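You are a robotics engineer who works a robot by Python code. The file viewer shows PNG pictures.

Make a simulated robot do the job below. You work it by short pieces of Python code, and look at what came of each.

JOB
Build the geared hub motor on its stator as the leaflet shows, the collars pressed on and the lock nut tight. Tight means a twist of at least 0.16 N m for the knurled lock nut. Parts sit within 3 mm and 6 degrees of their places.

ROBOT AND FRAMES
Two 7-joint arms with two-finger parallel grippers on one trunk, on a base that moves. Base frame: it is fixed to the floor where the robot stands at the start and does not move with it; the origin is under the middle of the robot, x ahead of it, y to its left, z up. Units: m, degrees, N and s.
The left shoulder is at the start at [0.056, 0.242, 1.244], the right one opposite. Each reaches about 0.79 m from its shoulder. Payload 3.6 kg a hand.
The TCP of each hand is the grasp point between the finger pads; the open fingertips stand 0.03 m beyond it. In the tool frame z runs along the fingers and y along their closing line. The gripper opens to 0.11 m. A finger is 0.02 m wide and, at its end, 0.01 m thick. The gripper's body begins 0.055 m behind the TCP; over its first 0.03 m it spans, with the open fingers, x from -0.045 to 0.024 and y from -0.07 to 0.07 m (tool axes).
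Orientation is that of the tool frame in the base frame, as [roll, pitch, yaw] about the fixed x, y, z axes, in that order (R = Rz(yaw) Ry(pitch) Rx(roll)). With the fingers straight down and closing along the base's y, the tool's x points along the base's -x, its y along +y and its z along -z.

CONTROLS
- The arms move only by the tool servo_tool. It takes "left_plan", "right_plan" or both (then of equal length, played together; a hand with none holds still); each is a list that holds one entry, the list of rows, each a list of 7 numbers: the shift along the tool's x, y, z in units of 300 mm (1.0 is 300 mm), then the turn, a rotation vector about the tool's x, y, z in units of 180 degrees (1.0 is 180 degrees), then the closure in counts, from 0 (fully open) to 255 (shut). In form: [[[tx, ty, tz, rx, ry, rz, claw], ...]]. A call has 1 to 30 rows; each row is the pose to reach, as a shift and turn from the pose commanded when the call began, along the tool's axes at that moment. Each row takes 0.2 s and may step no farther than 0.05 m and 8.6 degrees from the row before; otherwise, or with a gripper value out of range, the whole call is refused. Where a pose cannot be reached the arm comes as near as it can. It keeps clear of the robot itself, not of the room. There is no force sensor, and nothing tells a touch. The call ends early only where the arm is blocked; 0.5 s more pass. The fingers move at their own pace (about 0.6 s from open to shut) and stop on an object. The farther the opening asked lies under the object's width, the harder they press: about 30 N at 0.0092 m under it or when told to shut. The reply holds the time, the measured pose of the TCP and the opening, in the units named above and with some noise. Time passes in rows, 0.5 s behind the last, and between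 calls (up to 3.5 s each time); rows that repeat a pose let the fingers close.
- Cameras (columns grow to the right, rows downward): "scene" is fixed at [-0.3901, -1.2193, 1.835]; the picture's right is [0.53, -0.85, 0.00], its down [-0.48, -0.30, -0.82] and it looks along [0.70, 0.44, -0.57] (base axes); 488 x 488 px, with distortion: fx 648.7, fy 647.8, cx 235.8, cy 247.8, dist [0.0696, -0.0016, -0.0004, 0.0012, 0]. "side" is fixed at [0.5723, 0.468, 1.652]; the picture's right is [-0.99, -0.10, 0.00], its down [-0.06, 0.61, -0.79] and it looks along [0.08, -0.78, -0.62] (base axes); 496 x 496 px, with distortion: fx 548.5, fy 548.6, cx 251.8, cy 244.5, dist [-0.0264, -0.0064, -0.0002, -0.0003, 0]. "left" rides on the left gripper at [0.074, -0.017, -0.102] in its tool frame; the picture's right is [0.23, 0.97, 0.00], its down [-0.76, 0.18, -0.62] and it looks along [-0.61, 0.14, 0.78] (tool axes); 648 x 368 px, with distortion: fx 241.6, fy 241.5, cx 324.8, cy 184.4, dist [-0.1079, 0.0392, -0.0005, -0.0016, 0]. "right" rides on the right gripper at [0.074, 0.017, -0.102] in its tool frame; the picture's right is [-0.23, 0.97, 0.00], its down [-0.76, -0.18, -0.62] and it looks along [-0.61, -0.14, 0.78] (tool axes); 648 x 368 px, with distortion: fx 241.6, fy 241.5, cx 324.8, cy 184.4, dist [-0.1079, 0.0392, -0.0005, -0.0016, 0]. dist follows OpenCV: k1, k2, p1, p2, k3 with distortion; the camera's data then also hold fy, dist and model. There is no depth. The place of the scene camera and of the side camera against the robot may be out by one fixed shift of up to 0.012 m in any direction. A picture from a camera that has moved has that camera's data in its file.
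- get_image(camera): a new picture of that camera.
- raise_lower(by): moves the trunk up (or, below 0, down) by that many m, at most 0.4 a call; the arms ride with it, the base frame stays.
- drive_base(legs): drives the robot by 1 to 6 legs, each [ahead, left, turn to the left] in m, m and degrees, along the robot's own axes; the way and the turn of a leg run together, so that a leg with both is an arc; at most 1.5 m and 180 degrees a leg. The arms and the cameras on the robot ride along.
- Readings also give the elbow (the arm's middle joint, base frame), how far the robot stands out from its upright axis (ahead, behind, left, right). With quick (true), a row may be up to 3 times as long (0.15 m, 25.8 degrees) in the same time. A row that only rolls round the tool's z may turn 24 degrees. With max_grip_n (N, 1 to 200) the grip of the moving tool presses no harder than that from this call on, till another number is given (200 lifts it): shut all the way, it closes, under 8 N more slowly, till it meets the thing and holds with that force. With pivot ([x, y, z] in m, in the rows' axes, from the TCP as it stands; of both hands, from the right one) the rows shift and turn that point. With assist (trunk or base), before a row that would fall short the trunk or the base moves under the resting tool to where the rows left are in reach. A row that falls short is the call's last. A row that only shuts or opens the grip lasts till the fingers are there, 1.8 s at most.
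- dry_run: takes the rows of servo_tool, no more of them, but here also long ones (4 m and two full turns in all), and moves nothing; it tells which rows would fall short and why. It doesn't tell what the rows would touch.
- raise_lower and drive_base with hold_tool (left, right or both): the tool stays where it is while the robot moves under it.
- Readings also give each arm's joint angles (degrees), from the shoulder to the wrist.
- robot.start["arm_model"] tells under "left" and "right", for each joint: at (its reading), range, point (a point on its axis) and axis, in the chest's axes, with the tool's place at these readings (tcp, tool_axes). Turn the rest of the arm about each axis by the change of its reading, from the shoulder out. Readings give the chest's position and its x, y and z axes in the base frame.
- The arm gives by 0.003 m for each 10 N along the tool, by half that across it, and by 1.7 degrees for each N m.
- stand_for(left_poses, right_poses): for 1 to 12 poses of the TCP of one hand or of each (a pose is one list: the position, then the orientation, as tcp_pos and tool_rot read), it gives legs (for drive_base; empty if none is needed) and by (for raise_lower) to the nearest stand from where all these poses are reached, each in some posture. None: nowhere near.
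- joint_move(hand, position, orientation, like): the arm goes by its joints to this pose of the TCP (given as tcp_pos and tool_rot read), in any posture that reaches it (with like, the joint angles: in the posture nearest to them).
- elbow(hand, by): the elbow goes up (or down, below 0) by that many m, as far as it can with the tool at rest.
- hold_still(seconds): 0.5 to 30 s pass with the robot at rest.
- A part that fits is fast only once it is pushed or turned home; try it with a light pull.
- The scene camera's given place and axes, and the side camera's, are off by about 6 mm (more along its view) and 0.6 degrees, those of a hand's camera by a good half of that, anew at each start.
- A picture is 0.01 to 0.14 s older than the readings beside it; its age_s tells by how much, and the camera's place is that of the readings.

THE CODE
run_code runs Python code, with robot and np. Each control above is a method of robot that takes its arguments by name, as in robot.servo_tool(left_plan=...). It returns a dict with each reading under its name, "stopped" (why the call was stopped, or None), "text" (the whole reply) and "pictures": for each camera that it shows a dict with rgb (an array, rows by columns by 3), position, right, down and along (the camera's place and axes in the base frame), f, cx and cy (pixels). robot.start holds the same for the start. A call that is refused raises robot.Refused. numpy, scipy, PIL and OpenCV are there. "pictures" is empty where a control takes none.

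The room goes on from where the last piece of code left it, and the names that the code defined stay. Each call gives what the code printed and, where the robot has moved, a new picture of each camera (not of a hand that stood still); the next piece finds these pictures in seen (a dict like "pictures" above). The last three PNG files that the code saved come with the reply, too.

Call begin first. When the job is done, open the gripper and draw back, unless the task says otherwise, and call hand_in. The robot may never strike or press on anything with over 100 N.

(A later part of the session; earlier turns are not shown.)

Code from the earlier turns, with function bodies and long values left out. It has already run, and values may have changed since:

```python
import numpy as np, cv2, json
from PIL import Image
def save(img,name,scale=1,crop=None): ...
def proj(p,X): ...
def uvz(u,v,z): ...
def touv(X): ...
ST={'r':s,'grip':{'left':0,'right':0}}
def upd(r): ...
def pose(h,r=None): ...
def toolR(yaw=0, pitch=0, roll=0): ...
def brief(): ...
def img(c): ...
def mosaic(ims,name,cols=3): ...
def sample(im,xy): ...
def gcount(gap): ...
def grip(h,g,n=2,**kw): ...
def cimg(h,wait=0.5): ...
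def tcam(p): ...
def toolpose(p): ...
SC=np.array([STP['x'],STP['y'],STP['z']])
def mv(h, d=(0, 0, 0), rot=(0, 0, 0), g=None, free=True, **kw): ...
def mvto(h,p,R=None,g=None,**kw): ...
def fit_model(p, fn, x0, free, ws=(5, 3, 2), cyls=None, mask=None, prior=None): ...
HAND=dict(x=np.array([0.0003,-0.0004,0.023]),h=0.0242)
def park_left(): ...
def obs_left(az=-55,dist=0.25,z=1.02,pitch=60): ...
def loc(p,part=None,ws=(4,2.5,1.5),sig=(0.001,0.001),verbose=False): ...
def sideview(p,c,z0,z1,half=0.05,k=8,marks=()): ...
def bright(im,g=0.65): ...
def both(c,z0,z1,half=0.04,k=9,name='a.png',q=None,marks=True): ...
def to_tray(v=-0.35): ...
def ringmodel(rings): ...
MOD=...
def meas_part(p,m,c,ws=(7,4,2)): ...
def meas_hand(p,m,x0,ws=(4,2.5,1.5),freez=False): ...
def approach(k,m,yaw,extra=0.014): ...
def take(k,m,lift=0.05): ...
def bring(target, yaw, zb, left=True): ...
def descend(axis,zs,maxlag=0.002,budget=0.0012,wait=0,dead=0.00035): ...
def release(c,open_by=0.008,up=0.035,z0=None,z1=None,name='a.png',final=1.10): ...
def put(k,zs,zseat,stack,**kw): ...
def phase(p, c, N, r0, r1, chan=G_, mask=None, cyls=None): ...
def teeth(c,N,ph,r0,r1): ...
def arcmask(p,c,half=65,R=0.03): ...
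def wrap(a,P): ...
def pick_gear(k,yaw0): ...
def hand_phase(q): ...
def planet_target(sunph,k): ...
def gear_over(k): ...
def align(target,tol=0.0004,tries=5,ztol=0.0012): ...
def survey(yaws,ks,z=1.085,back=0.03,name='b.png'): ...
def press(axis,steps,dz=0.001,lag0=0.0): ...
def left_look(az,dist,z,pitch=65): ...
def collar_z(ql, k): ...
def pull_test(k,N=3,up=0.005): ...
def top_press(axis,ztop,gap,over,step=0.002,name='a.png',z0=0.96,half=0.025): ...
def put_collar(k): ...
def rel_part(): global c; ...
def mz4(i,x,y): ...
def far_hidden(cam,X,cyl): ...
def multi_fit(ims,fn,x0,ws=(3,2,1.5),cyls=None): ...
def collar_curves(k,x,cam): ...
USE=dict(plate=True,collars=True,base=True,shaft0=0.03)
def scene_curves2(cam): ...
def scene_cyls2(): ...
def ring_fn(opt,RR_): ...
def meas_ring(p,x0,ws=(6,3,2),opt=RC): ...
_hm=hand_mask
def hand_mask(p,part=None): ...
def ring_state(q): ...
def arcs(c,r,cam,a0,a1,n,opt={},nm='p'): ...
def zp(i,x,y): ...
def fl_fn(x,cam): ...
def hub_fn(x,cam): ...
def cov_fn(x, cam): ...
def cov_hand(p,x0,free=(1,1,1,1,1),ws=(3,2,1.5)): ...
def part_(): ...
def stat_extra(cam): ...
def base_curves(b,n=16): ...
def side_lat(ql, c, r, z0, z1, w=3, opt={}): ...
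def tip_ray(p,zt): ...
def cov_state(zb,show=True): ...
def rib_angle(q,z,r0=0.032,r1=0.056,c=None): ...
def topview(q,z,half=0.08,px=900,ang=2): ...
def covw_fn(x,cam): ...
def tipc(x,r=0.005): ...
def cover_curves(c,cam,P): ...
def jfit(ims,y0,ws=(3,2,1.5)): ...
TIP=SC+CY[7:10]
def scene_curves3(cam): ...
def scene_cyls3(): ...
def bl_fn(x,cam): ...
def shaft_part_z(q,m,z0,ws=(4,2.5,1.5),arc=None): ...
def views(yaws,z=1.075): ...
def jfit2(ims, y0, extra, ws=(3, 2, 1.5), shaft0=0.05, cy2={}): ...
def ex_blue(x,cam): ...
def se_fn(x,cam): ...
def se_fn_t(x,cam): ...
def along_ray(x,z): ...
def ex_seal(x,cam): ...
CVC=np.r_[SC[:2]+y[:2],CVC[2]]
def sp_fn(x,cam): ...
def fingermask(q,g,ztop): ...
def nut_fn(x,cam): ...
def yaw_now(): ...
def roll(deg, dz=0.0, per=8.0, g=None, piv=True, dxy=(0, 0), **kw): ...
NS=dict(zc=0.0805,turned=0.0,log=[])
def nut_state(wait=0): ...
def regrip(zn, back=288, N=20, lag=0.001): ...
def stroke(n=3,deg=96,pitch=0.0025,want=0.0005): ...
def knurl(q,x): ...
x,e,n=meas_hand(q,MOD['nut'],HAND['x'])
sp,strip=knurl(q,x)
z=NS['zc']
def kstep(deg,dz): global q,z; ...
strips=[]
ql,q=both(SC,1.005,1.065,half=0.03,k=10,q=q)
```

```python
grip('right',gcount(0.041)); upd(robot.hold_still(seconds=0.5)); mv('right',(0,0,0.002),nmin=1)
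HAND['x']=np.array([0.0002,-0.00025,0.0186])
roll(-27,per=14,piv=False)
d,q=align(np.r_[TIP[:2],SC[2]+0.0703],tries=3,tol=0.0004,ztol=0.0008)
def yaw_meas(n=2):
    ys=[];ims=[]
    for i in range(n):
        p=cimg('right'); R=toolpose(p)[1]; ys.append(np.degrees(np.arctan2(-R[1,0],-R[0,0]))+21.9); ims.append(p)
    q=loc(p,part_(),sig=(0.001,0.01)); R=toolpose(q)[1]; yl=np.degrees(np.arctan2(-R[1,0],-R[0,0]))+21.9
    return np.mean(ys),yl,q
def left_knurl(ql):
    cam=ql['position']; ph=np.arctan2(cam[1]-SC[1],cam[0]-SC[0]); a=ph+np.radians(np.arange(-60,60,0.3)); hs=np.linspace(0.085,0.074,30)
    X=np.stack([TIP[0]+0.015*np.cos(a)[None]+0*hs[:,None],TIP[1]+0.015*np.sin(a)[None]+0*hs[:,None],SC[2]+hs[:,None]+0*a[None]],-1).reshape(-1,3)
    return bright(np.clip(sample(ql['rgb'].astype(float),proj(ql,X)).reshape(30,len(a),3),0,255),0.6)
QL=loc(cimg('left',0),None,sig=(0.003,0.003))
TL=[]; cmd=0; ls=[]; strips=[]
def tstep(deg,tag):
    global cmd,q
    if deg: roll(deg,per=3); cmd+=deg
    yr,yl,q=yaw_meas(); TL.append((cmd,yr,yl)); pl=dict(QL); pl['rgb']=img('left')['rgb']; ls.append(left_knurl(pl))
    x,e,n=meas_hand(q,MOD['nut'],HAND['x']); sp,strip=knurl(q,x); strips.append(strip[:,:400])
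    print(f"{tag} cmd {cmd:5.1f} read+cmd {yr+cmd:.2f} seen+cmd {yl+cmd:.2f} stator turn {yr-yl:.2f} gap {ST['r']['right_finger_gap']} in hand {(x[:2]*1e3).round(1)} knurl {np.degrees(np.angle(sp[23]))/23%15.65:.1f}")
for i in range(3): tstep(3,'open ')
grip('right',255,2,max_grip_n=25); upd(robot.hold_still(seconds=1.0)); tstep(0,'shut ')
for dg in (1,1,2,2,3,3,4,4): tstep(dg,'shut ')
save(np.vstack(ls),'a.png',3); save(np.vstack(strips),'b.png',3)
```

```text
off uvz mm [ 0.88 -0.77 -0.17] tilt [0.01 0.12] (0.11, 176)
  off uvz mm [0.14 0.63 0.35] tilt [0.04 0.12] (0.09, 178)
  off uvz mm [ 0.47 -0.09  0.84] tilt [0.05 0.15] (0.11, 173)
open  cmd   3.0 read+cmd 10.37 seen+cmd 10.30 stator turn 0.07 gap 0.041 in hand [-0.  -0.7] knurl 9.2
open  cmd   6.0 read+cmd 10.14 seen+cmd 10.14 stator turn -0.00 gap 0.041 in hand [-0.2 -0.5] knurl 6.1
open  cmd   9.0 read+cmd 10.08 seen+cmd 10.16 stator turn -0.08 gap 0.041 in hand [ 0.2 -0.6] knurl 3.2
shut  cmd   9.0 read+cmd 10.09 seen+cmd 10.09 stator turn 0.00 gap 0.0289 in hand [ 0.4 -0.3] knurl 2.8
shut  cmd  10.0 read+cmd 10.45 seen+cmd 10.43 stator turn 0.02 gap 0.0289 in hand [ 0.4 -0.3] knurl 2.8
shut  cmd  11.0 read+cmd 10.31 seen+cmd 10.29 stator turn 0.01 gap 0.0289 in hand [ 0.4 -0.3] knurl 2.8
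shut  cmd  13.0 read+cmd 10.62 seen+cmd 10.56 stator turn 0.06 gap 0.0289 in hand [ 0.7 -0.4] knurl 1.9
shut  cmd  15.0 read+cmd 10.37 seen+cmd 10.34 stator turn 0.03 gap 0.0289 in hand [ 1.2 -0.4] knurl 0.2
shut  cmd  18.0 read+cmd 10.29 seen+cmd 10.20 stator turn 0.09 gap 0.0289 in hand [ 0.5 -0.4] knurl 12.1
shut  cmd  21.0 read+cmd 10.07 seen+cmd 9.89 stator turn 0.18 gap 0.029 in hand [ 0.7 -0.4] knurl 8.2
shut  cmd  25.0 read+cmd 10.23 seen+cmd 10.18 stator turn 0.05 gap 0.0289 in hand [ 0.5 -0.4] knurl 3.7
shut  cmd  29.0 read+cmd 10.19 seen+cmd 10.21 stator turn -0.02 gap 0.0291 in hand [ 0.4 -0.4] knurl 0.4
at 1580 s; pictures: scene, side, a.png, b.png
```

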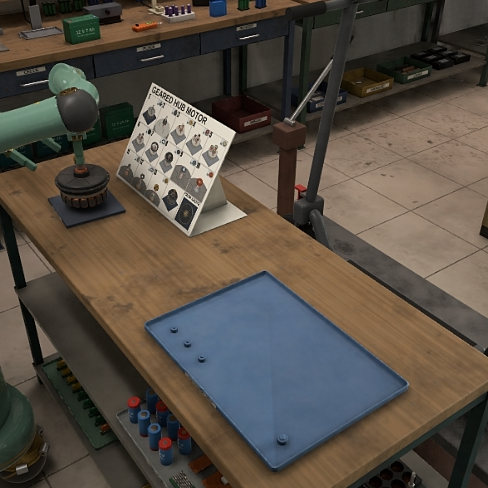

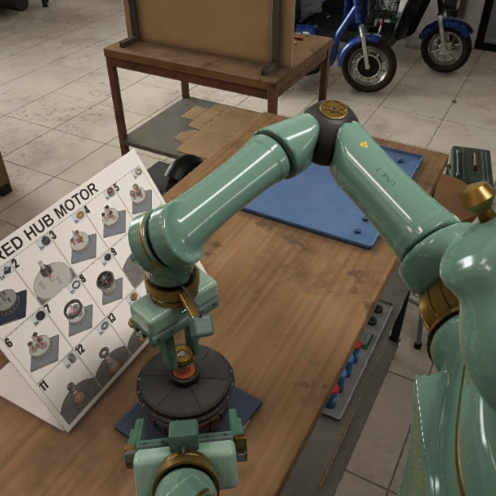

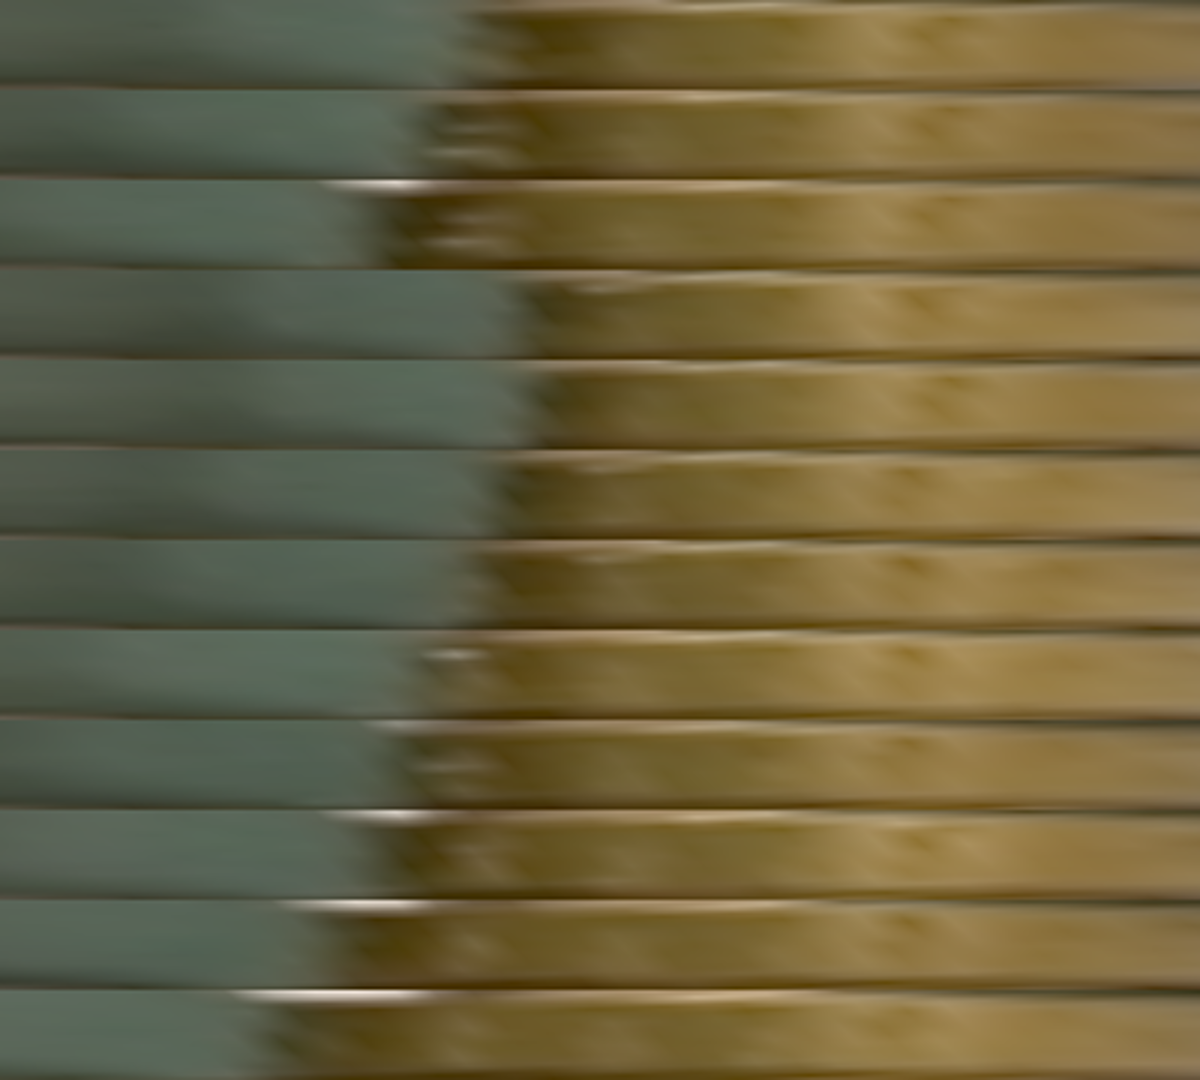

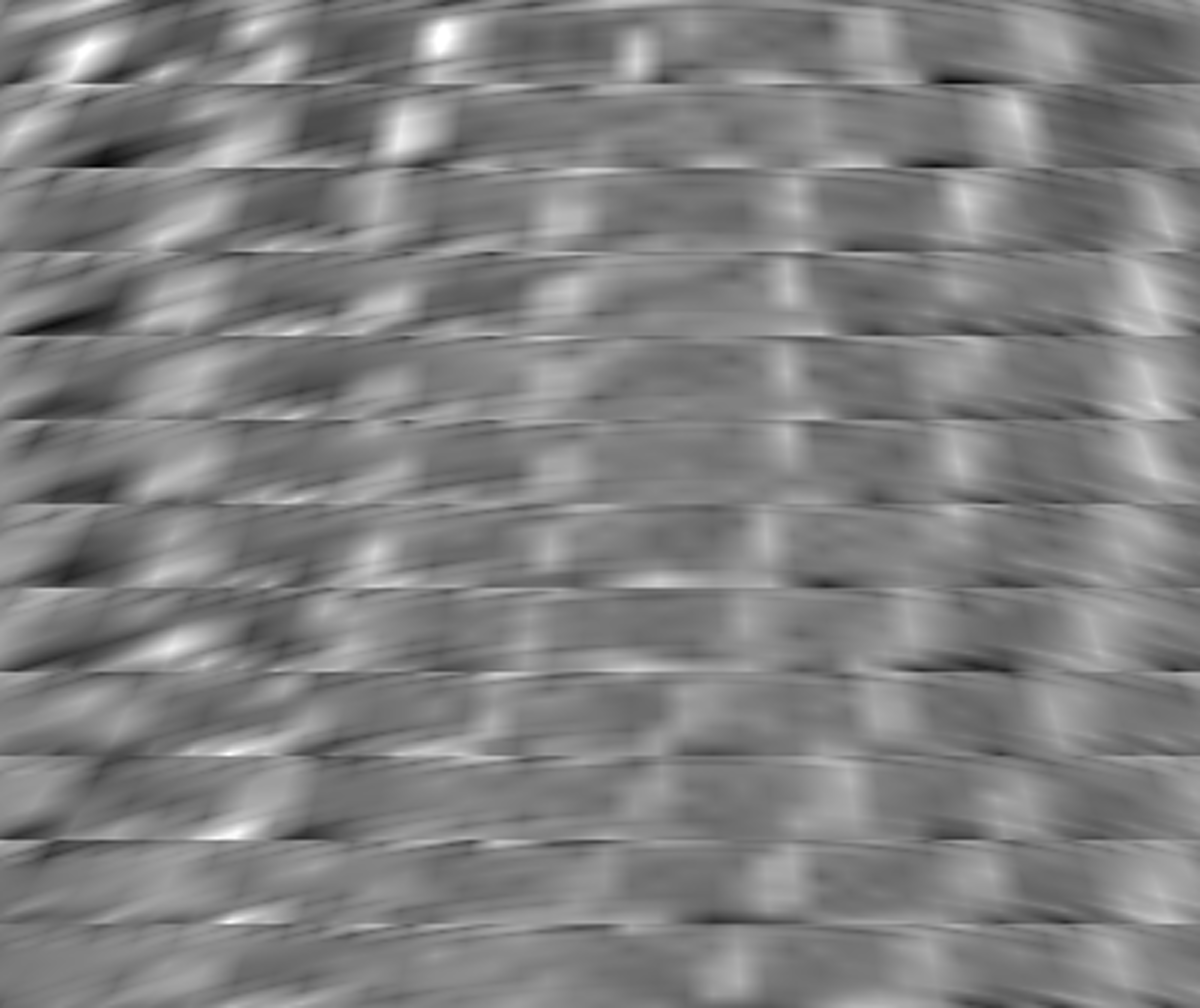

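```python
grip('right',gcount(0.041)); upd(robot.hold_still(seconds=0.5)); y_open=yaw_meas()[0]; print('after opening',round(y_open+cmd,2))
roll(-32,per=16,piv=False)
d,q=align(np.r_[TIP[:2],SC[2]+0.0703],tries=3,tol=0.0004,ztol=0.0008)
cmd=0; ls=[]; strips=[]; TL=[]
for i in range(5): tstep(1.5,'open ')
grip('right',255,2,max_grip_n=200); upd(robot.hold_still(seconds=1.0)); tstep(0,'shut ')
for dg in (1,1,1,1,1,1.5,1.5): tstep(dg,'shut ')
save(np.vstack(ls),'a.png',3); save(np.vstack(strips),'b.png',3)
```

```text
after opening 10.23
  off uvz mm [-0.35  0.25  0.79] tilt [0.19 0.03] (0.09, 187)
  off uvz mm [ 0.12  0.34 -0.37] tilt [0.19 0.11] (0.12, 187)
open  cmd   1.5 read+cmd 13.34 seen+cmd 13.30 stator turn 0.04 gap 0.0412 in hand [-0.3 -0.1] knurl 0.6
open  cmd   3.0 read+cmd 13.33 seen+cmd 13.33 stator turn 0.00 gap 0.0412 in hand [ 0.1 -0.4] knurl 15.0
open  cmd   4.5 read+cmd 13.23 seen+cmd 13.28 stator turn -0.06 gap 0.0412 in hand [-0.2 -0.3] knurl 13.0
open  cmd   6.0 read+cmd 13.29 seen+cmd 13.37 stator turn -0.08 gap 0.0412 in hand [ 0.6 -0.2] knurl 11.7
open  cmd   7.5 read+cmd 13.31 seen+cmd 13.34 stator turn -0.04 gap 0.0412 in hand [ 0.5 -0.2] knurl 11.0
shut  cmd   7.5 read+cmd 12.99 seen+cmd 13.02 stator turn -0.03 gap 0.0284 in hand [ 0.3 -0.4] knurl 9.5
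shut  cmd   8.5 read+cmd 13.36 seen+cmd 13.40 stator turn -0.04 gap 0.0284 in hand [ 0.3 -0.3] knurl 9.4
shut  cmd   9.5 read+cmd 13.31 seen+cmd 13.36 stator turn -0.04 gap 0.0284 in hand [ 0.3 -0.3] knurl 9.1
shut  cmd  10.5 read+cmd 13.36 seen+cmd 13.24 stator turn 0.12 gap 0.0284 in hand [ 0.3 -0.3] knurl 9.0
shut  cmd  11.5 read+cmd 13.46 seen+cmd 13.37 stator turn 0.10 gap 0.0284 in hand [ 0.4 -0.3] knurl 8.9
shut  cmd  12.5 read+cmd 13.36 seen+cmd 13.28 stator turn 0.08 gap 0.0284 in hand [ 0.4 -0.3] knurl 9.0
shut  cmd  14.0 read+cmd 13.42 seen+cmd 13.39 stator turn 0.03 gap 0.0284 in hand [ 0.4 -0.2] knurl 8.9
shut  cmd  15.5 read+cmd 13.45 seen+cmd 13.35 stator turn 0.10 gap 0.0284 in hand [ 0.4 -0.3] knurl 9.1
at 1607 s; pictures: scene, right, side, a.png, b.png
```

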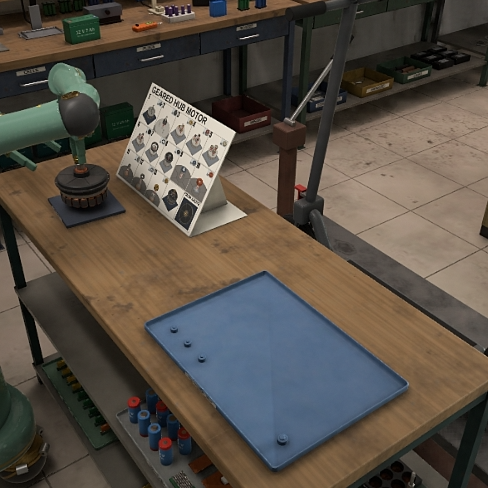

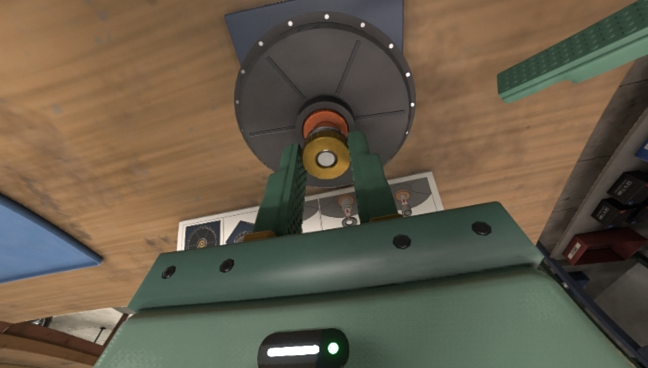

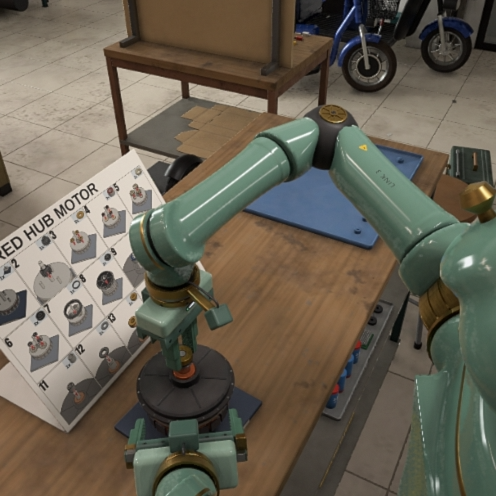

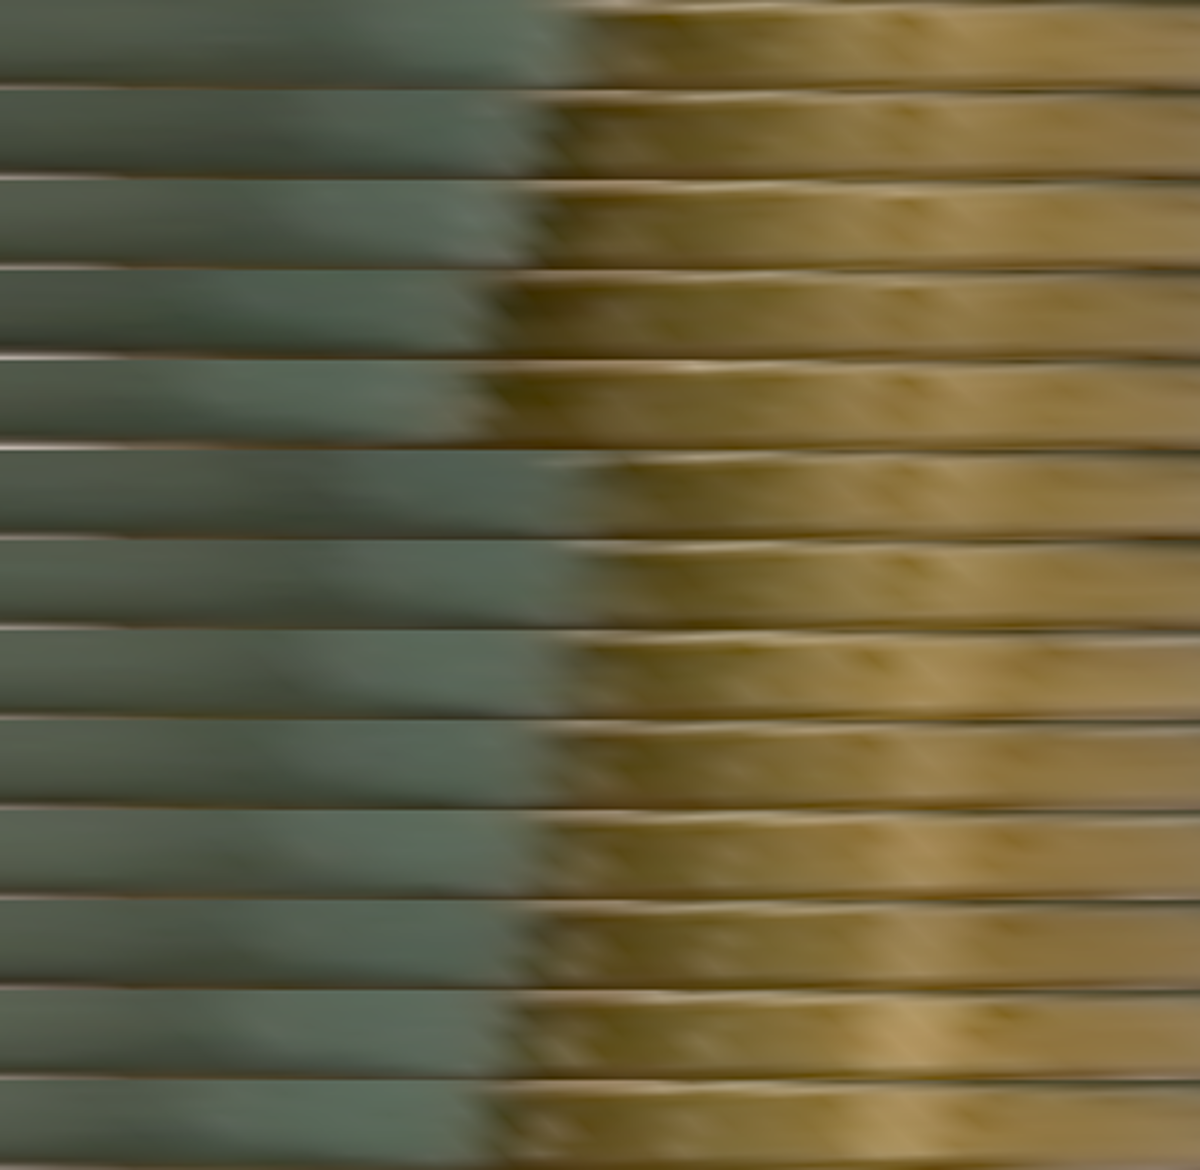

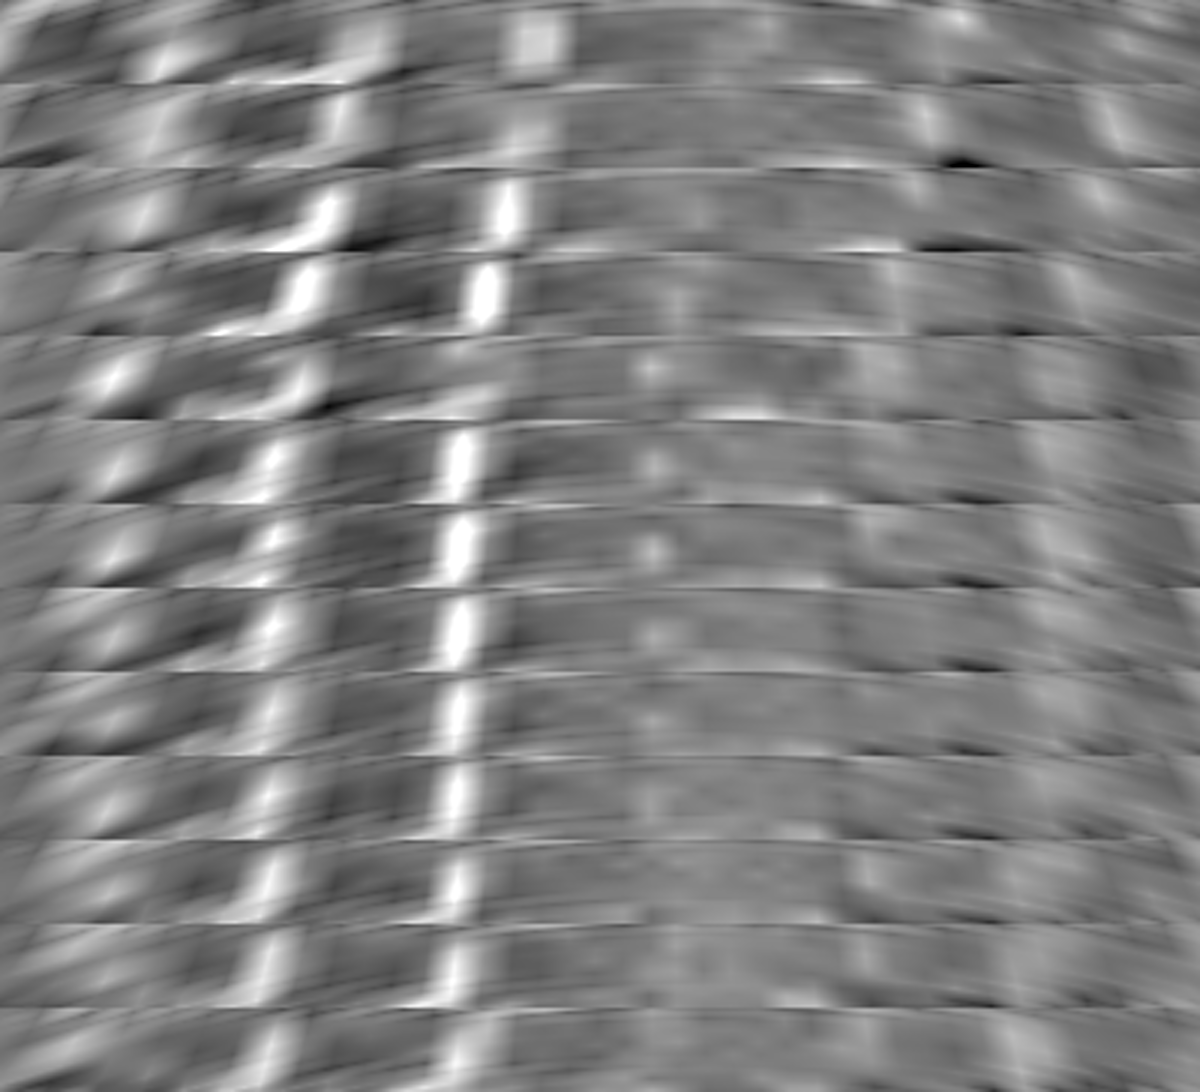

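```python
ls=[]; strips=[]
for dg in (3,4,4,4,4,4,4): tstep(dg,'shut ')
save(np.vstack(strips),'b.png',3)
ql,q=both(SC,1.005,1.065,half=0.03,k=10,q=q); brief()
```

```text
shut  cmd  18.5 read+cmd 13.91 seen+cmd 13.77 stator turn 0.14 gap 0.0284 in hand [ 0.4 -0.3] knurl 9.0
shut  cmd  22.5 read+cmd 13.38 seen+cmd 13.27 stator turn 0.11 gap 0.0284 in hand [ 0.4 -0.3] knurl 8.3
shut  cmd  26.5 read+cmd 13.75 seen+cmd 13.71 stator turn 0.04 gap 0.029 in hand [-0.4 -0.3] knurl 4.3
shut  cmd  30.5 read+cmd 13.47 seen+cmd 13.37 stator turn 0.11 gap 0.0291 in hand [-0.3 -0.3] knurl 15.5
shut  cmd  34.5 read+cmd 13.38 seen+cmd 13.37 stator turn 0.01 gap 0.0291 in hand [-0.5 -0.2] knurl 11.7
shut  cmd  38.5 read+cmd 13.20 seen+cmd 13.06 stator turn 0.14 gap 0.0289 in hand [ 0.1 -0.2] knurl 7.2
shut  cmd  42.5 read+cmd 13.44 seen+cmd 13.41 stator turn 0.03 gap 0.0284 in hand [ 0.4 -0.2] knurl 4.3
left uvz [0.6151 0.3406 1.0318] rot [-179.9, 60.0, 103.1] gap 0.1102 [73.9, 16.6, -81.0, 114.6, 59.9, -52.2, 41.0] elb [0.4146 0.7403 1.083 ]
right uvz [0.6877 0.2399 1.057 ] rot [179.9, 0.2, 129.0] gap 0.0284 [127.0, 54.7, -117.6, 116.0, 132.7, -96.3, 134.4] elb [ 0.591  -0.0327  1.2891]
base [0.1889 0.3349 0.    ] -1.7 chest [0.2362 0.3523 1.2052] t 1618.2
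at 1618 s; pictures: scene, right, side, b.png, a.png
```

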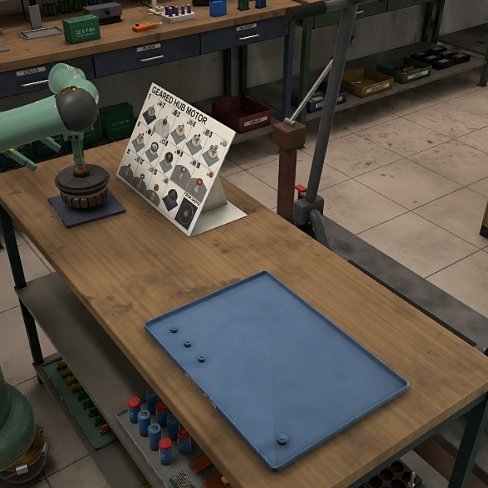

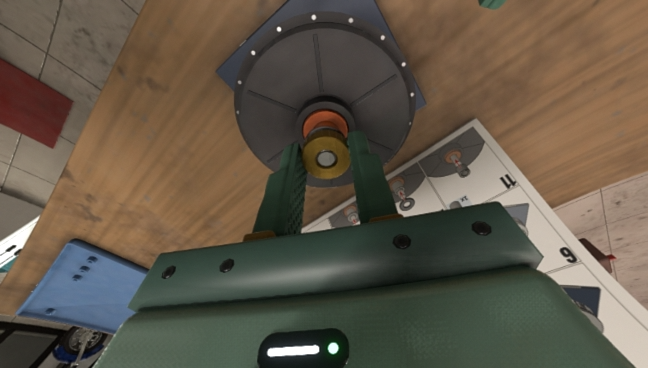

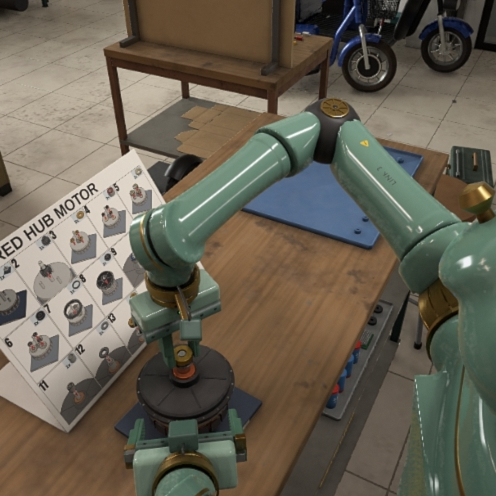

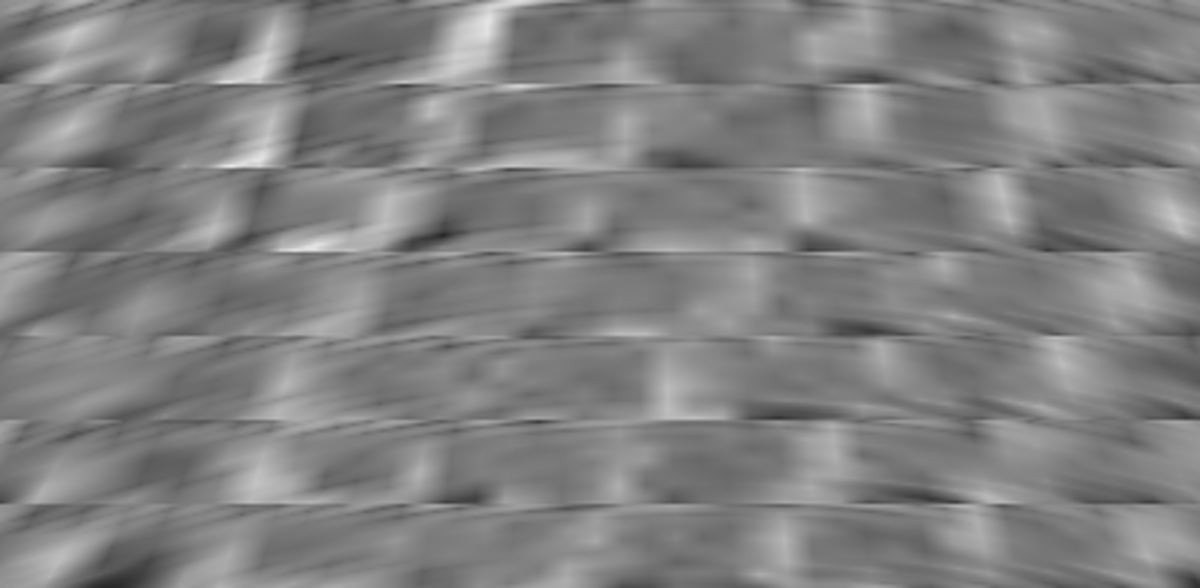

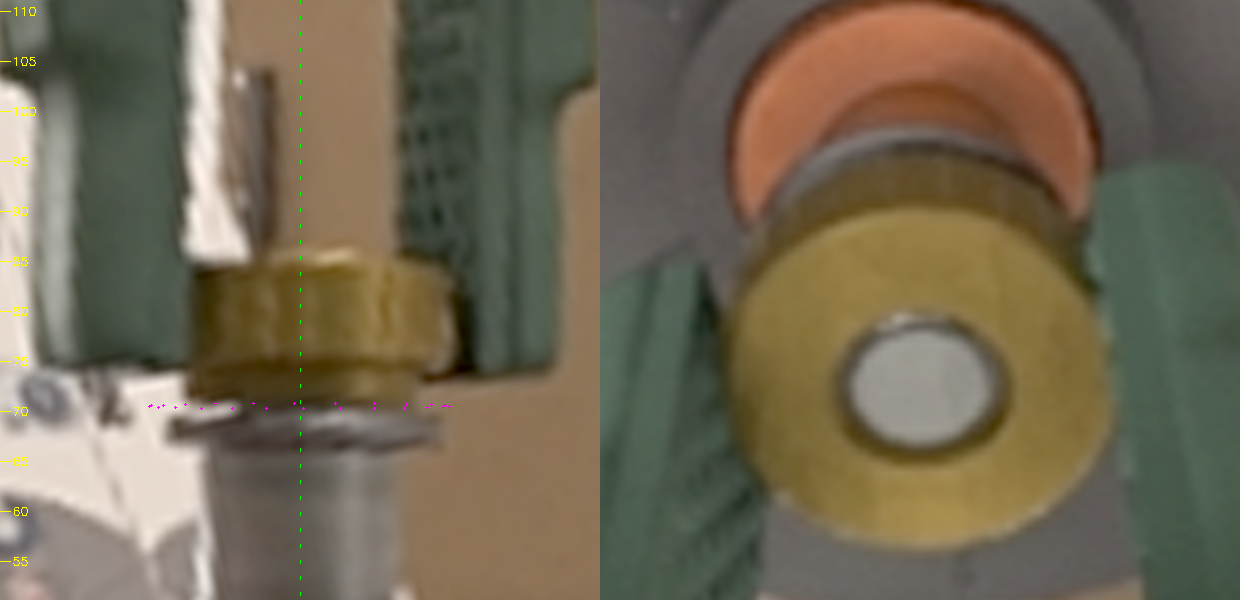

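```python
def nut_ref(yaw=5.0):
    # open fingers, same view each time: knurl phase turned into the nut's clockwise angle (mod 15)
    grip('right',gcount(0.041)); upd(robot.hold_still(seconds=0.5))
    dy=yaw_now()-yaw
    roll(dy,per=20,piv=False); d,q=align(np.r_[TIP[:2],SC[2]+0.0703],tries=2,tol=0.0005,ztol=0.0008)
    yr,yl,q=yaw_meas(1); x,e,n=meas_hand(q,MOD['nut'],HAND['x']); sp,strip=knurl(q,x); ph=np.degrees(np.angle(sp[23]))/23%15.65
    fn=lambda y,cam:MOD['nut']['fn'](np.r_[TIP[:2],SC[2]+y[0],y[1]],cam)
    y,e,n=fit_model(q,fn,[0.0843,1.02],[1,1],ws=(3,2,1.5),mask=fingermask(tcam(q),0.02,0.018))
    print(f'REF yaw {yl:.2f} knurl {ph:.1f} amp {abs(sp[23]):.2f} nut cw angle {(ph-yl)%15:.1f} top {y[0]*1e3:.2f}'); return strip
print('before last stroke:',(11.0-(13.3-7.5))%15,(11.7-(13.3-6))%15,(13.0-(13.3-4.5))%15)
refs=[nut_ref()]
roll(-60,per=20,piv=False); d,q=align(np.r_[TIP[:2],SC[2]+0.0703],tries=3,tol=0.0004,ztol=0.0008)
cmd=0; ls=[]; strips=[]
for i in range(2): tstep(3,'open ')
grip('right',255,2,max_grip_n=200); upd(robot.hold_still(seconds=1.0))
for i in range(16):
    roll(4,per=4); y1=yaw_now(); cmd+=4; print(f'   at reply {y1+cmd:.2f}',end=' '); tstep(0,'shut ')
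save(np.vstack(strips),'b.png',2)
refs.append(nut_ref()); save(np.vstack(refs),'a.png',3)
```

```text
before last stroke: 5.199999999999999 4.399999999999999 4.199999999999999
  off uvz mm [ 0.61 -0.47 -0.13] tilt [-0.03  0.17] (0.09, 173)
  off uvz mm [0.22 0.2  0.08] tilt [-0.03  0.17] (0.09, 176)
REF yaw 5.00 knurl 6.9 amp 1.07 nut cw angle 1.9 top 84.35
  off uvz mm [-0.28  0.66  0.28] tilt [0.07 0.29] (0.12, 218)
  off uvz mm [-0.25  0.6   0.22] tilt [0.09 0.32] (0.11, 218)
  off uvz mm [ 0.02 -0.05 -0.31] tilt [0.09 0.32] (0.11, 216)
open  cmd   3.0 read+cmd 64.94 seen+cmd 65.05 stator turn -0.11 gap 0.0407 in hand [-0.1 -0.6] knurl 6.1
open  cmd   6.0 read+cmd 64.97 seen+cmd 65.09 stator turn -0.12 gap 0.0407 in hand [ 1.  -0.7] knurl 3.9
   at reply 65.50 shut  cmd  10.0 read+cmd 65.48 seen+cmd 65.52 stator turn -0.04 gap 0.0285 in hand [ 0.6 -0.4] knurl 14.4
   at reply 65.60 shut  cmd  14.0 read+cmd 65.52 seen+cmd 65.64 stator turn -0.12 gap 0.0286 in hand [ 0.4 -0.4] knurl 11.6
   at reply 65.60 shut  cmd  18.0 read+cmd 65.50 seen+cmd 65.62 stator turn -0.12 gap 0.0286 in hand [ 1.2 -0.4] knurl 6.7
   at reply 64.80 shut  cmd  22.0 read+cmd 64.83 seen+cmd 64.94 stator turn -0.11 gap 0.0285 in hand [ 0.9 -0.4] knurl 0.4
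   at reply 65.80 shut  cmd  26.0 read+cmd 65.70 seen+cmd 65.75 stator turn -0.04 gap 0.0285 in hand [ 1.3 -0.4] knurl 14.4
   at reply 65.40 shut  cmd  30.0 read+cmd 65.45 seen+cmd 65.46 stator turn -0.00 gap 0.0287 in hand [ 0.7 -0.4] knurl 11.2
   at reply 65.30 shut  cmd  34.0 read+cmd 65.35 seen+cmd 65.37 stator turn -0.02 gap 0.0291 in hand [ 1.1 -0.6] knurl 6.9
   at reply 65.50 shut  cmd  38.0 read+cmd 65.37 seen+cmd 65.30 stator turn 0.07 gap 0.0292 in hand [ 0.2 -0.5] knurl 0.1
   at reply 65.50 shut  cmd  42.0 read+cmd 65.26 seen+cmd 65.34 stator turn -0.08 gap 0.0287 in hand [ 1.  -0.5] knurl 12.1
   at reply 65.40 shut  cmd  46.0 read+cmd 65.42 seen+cmd 65.40 stator turn 0.02 gap 0.0286 in hand [ 1.8 -0.4] knurl 8.1
   at reply 65.60 shut  cmd  50.0 read+cmd 65.46 seen+cmd 65.48 stator turn -0.02 gap 0.0288 in hand [ 1.6 -0.3] knurl 2.2
   at reply 65.60 shut  cmd  54.0 read+cmd 65.62 seen+cmd 65.64 stator turn -0.02 gap 0.0288 in hand [ 1.8 -0.2] knurl 13.6
   at reply 65.40 shut  cmd  58.0 read+cmd 65.39 seen+cmd 65.41 stator turn -0.02 gap 0.0289 in hand [ 0.9 -0.3] knurl 10.5
   at reply 65.50 shut  cmd  62.0 read+cmd 65.38 seen+cmd 65.35 stator turn 0.03 gap 0.0289 in hand [ 0.8 -0.3] knurl 5.5
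   at reply 65.40 shut  cmd  66.0 read+cmd 65.36 seen+cmd 65.25 stator turn 0.11 gap 0.0288 in hand [ 0.8 -0.3] knurl 1.9
   at reply 65.70 shut  cmd  70.0 read+cmd 65.61 seen+cmd 65.60 stator turn 0.01 gap 0.0288 in hand [ 0.7 -0.3] knurl 13.6
  off uvz mm [ 0.   -0.32 -0.84] tilt [0.08 0.08] (0.09, 174)
  off uvz mm [-0.02 -0.42 -0.88] tilt [0.08 0.07] (0.09, 174)
REF yaw 4.90 knurl 7.0 amp 0.89 nut cw angle 2.1 top 84.58
at 1660 s; pictures: scene, right, side, b.png, a.png
```

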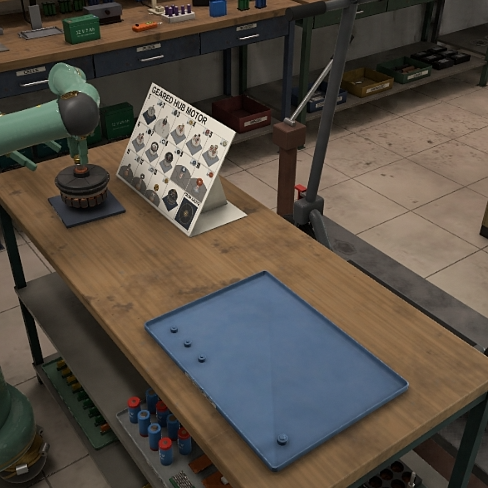

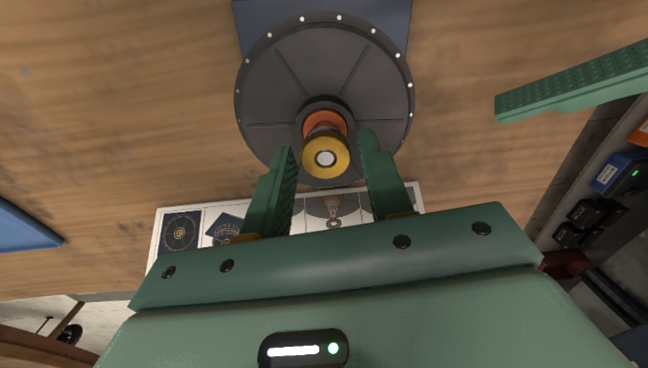

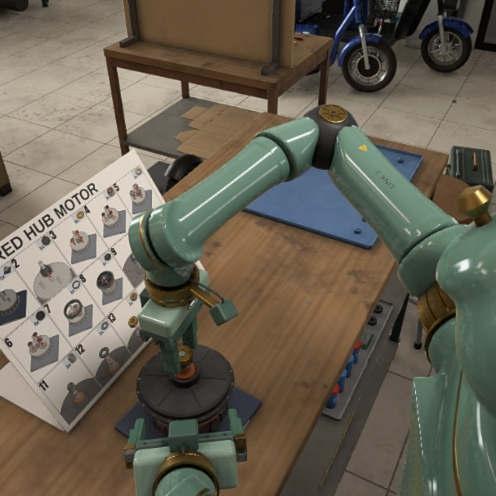

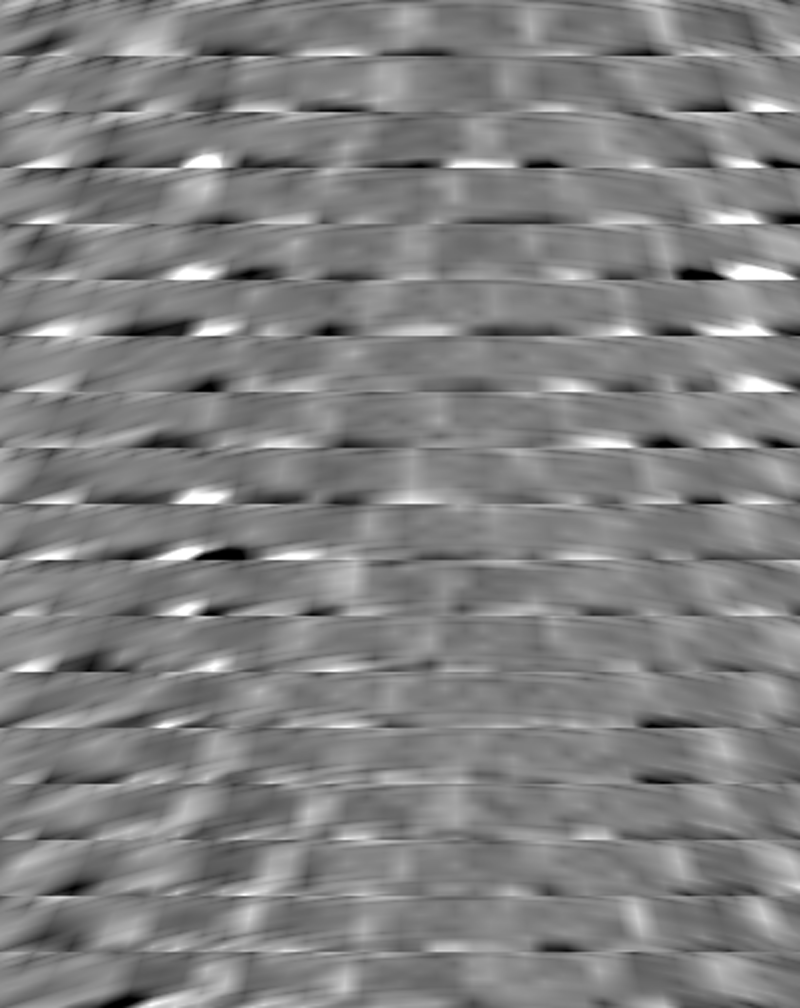

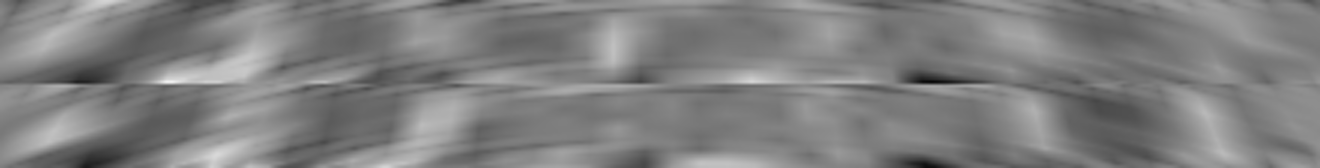

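```python
mv('right',(0,0,0.02),step=0.01,g=gcount(0.06)); mv('right',(0,0,0.06)); mvto('right',uvz(0.68,0.05,1.17),toolR(0,0))
tiles=[]; QS=[]
for az,dist in ((-55,0.19),(-55,0.135),(-35,0.135)):
    obs_left(az,dist,1.0238,70); pl=cimg('left'); ql=loc(pl,None,sig=(0.003,0.003)); QS.append(ql); print(ql['fit'],(ql['dx']*1e3).round(1),touv(pose('left')[0]),ST['r'].get('stopped'))
    tiles.append(bright(sideview(ql,SC,0.99,1.047,0.025,14),0.55)[:790,:696])
mosaic(tiles[1:],'a.png',2)
```

```text
(0.09, 16) [-0.8 -1.9 -0.  -0.1  0.1 -0.3] [0.6483 0.2961 1.0589] None
(0.09, 16) [ 0.5 -2.7  0.  -0.1  0.  -0.1] [0.6765 0.2513 1.0582] None
(0.07, 16) [ 2.1 -3.1 -0.  -0.  -0.2 -0. ] [0.6761 0.248  1.058 ] None
at 1667 s; pictures: scene, right, left, side, a.png
```

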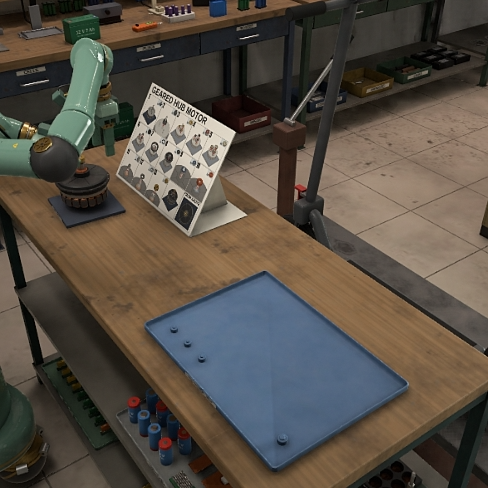

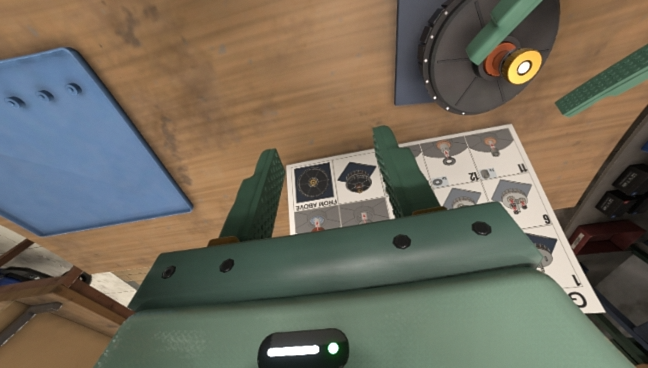

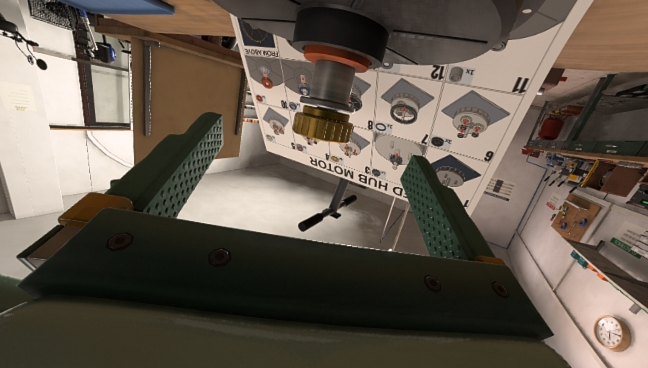

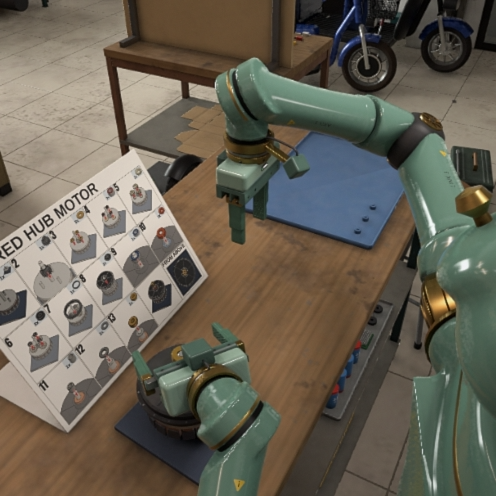

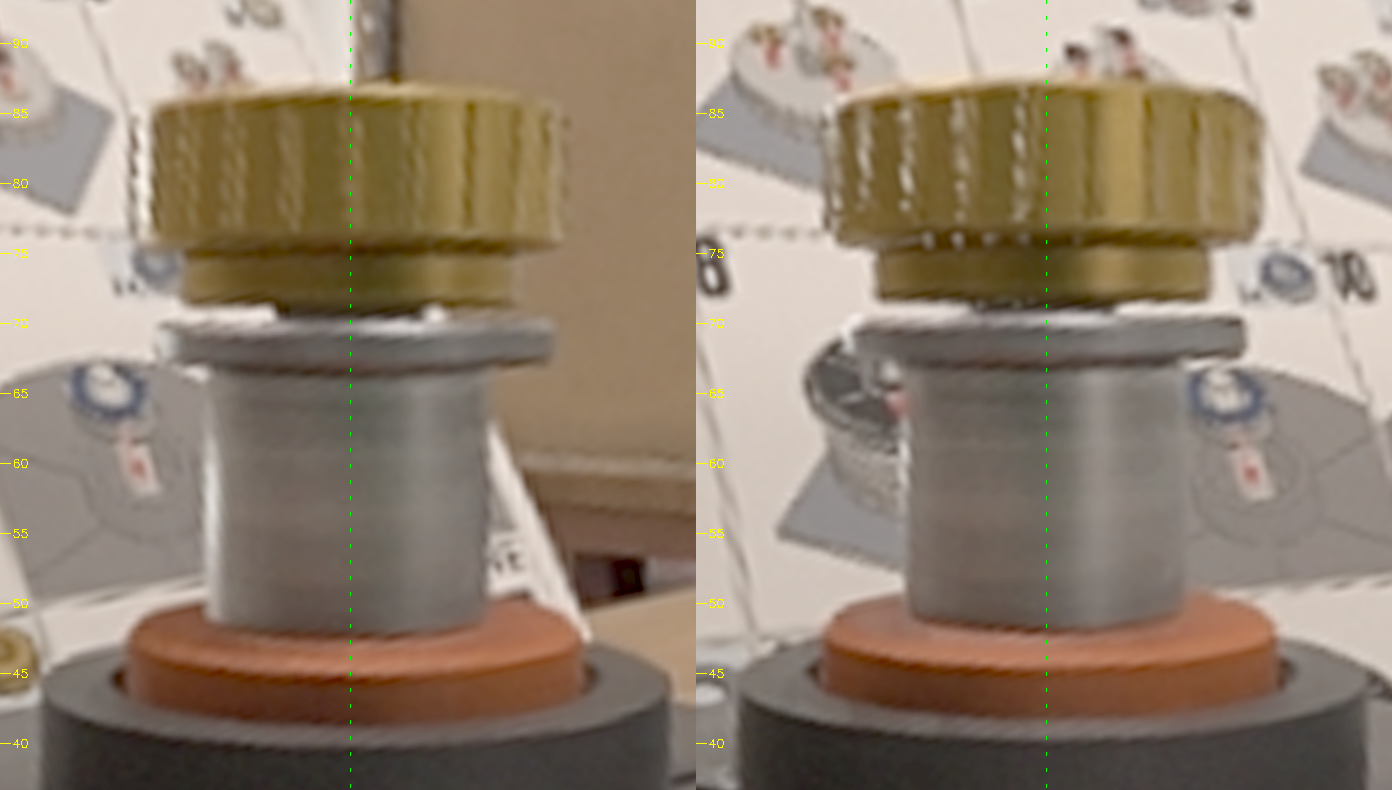

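```python
obs_left(-35,0.20,1.03,70); obs_left(-55,0.26,1.03,60); park_left()
USE['tip']=True
mvto('right',np.r_[SC[:2],1.14],toolR(0,0),g=0); mv('right',(0,0,-0.04))
p=cimg('right'); q=loc(p,None,sig=(0.002,0.01),verbose=True); print('rib',rib_angle(q,SC[2]+0.033))
x,e,n=fit_model(q,covw_fn,np.r_[CVC[:2],0.0443],[1,1,0],ws=(2,1.5),mask=_hm(p),cyls={'S':(SC,0.016,SC[2]+0.045,SC[2]+0.085)}); print('cover',touv(np.r_[x[:2]-SC[:2],0])*1e3,e,n)
save(topview(q,SC[2]+0.033,half=0.11),'a.png')
mv('right',(0,0,0.07)); mvto('right',uvz(0.52,0.04,1.18),toolR(0,0)); brief()
s0=robot.start['pictures']['scene']['rgb']; s1=img('scene')['rgb']; d0=robot.start['pictures']['side']['rgb']; d1=img('side')['rgb']
mosaic([s0[:488,:488],s1[:488,:488],d0[:488,:488],d1[:488,:488]],'b.png',2); save(np.array(Image.open('b.png')),'b.png',1.5)
```

```text
loc [-0.1686  0.5083 -0.1149 -2.109   2.2979 -1.0194] (0.08, 270)
rib 1.5
cover [ 0.0197 -0.5332  0.    ] 0.09588559582248415 257
!! right hand out of reach, approached as far as the arm can row 4 (row 4: joint 1, 5 at its end (1 is at the shoulder); short by 0.018 m and 0.0 degrees)
left uvz [0.5199 0.6653 1.162 ] rot [-179.7, 34.9, 133.0] gap 0.1102 [98.2, 65.5, -63.8, 131.0, 122.4, -92.1, 50.0] elb [0.222  0.8974 1.2139]
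right uvz [0.6017 0.14   1.1756] rot [180.0, 0.0, 158.1] gap 0.1101 [168.9, 71.8, -132.2, 128.9, 164.1, -123.4, 114.8] elb [ 0.4911 -0.1217  1.3052]
right hand out of reach, approached as far as the arm can row 4 (row 4: joint 1, 5 at its end (1 is at the shoulder); short by 0.018 m and 0.0 degrees)
base [0.1889 0.3349 0.    ] -1.7 chest [0.2364 0.3525 1.2012] t 1676.9
at 1677 s; pictures: scene, right, left, side, a.png, b.png
```

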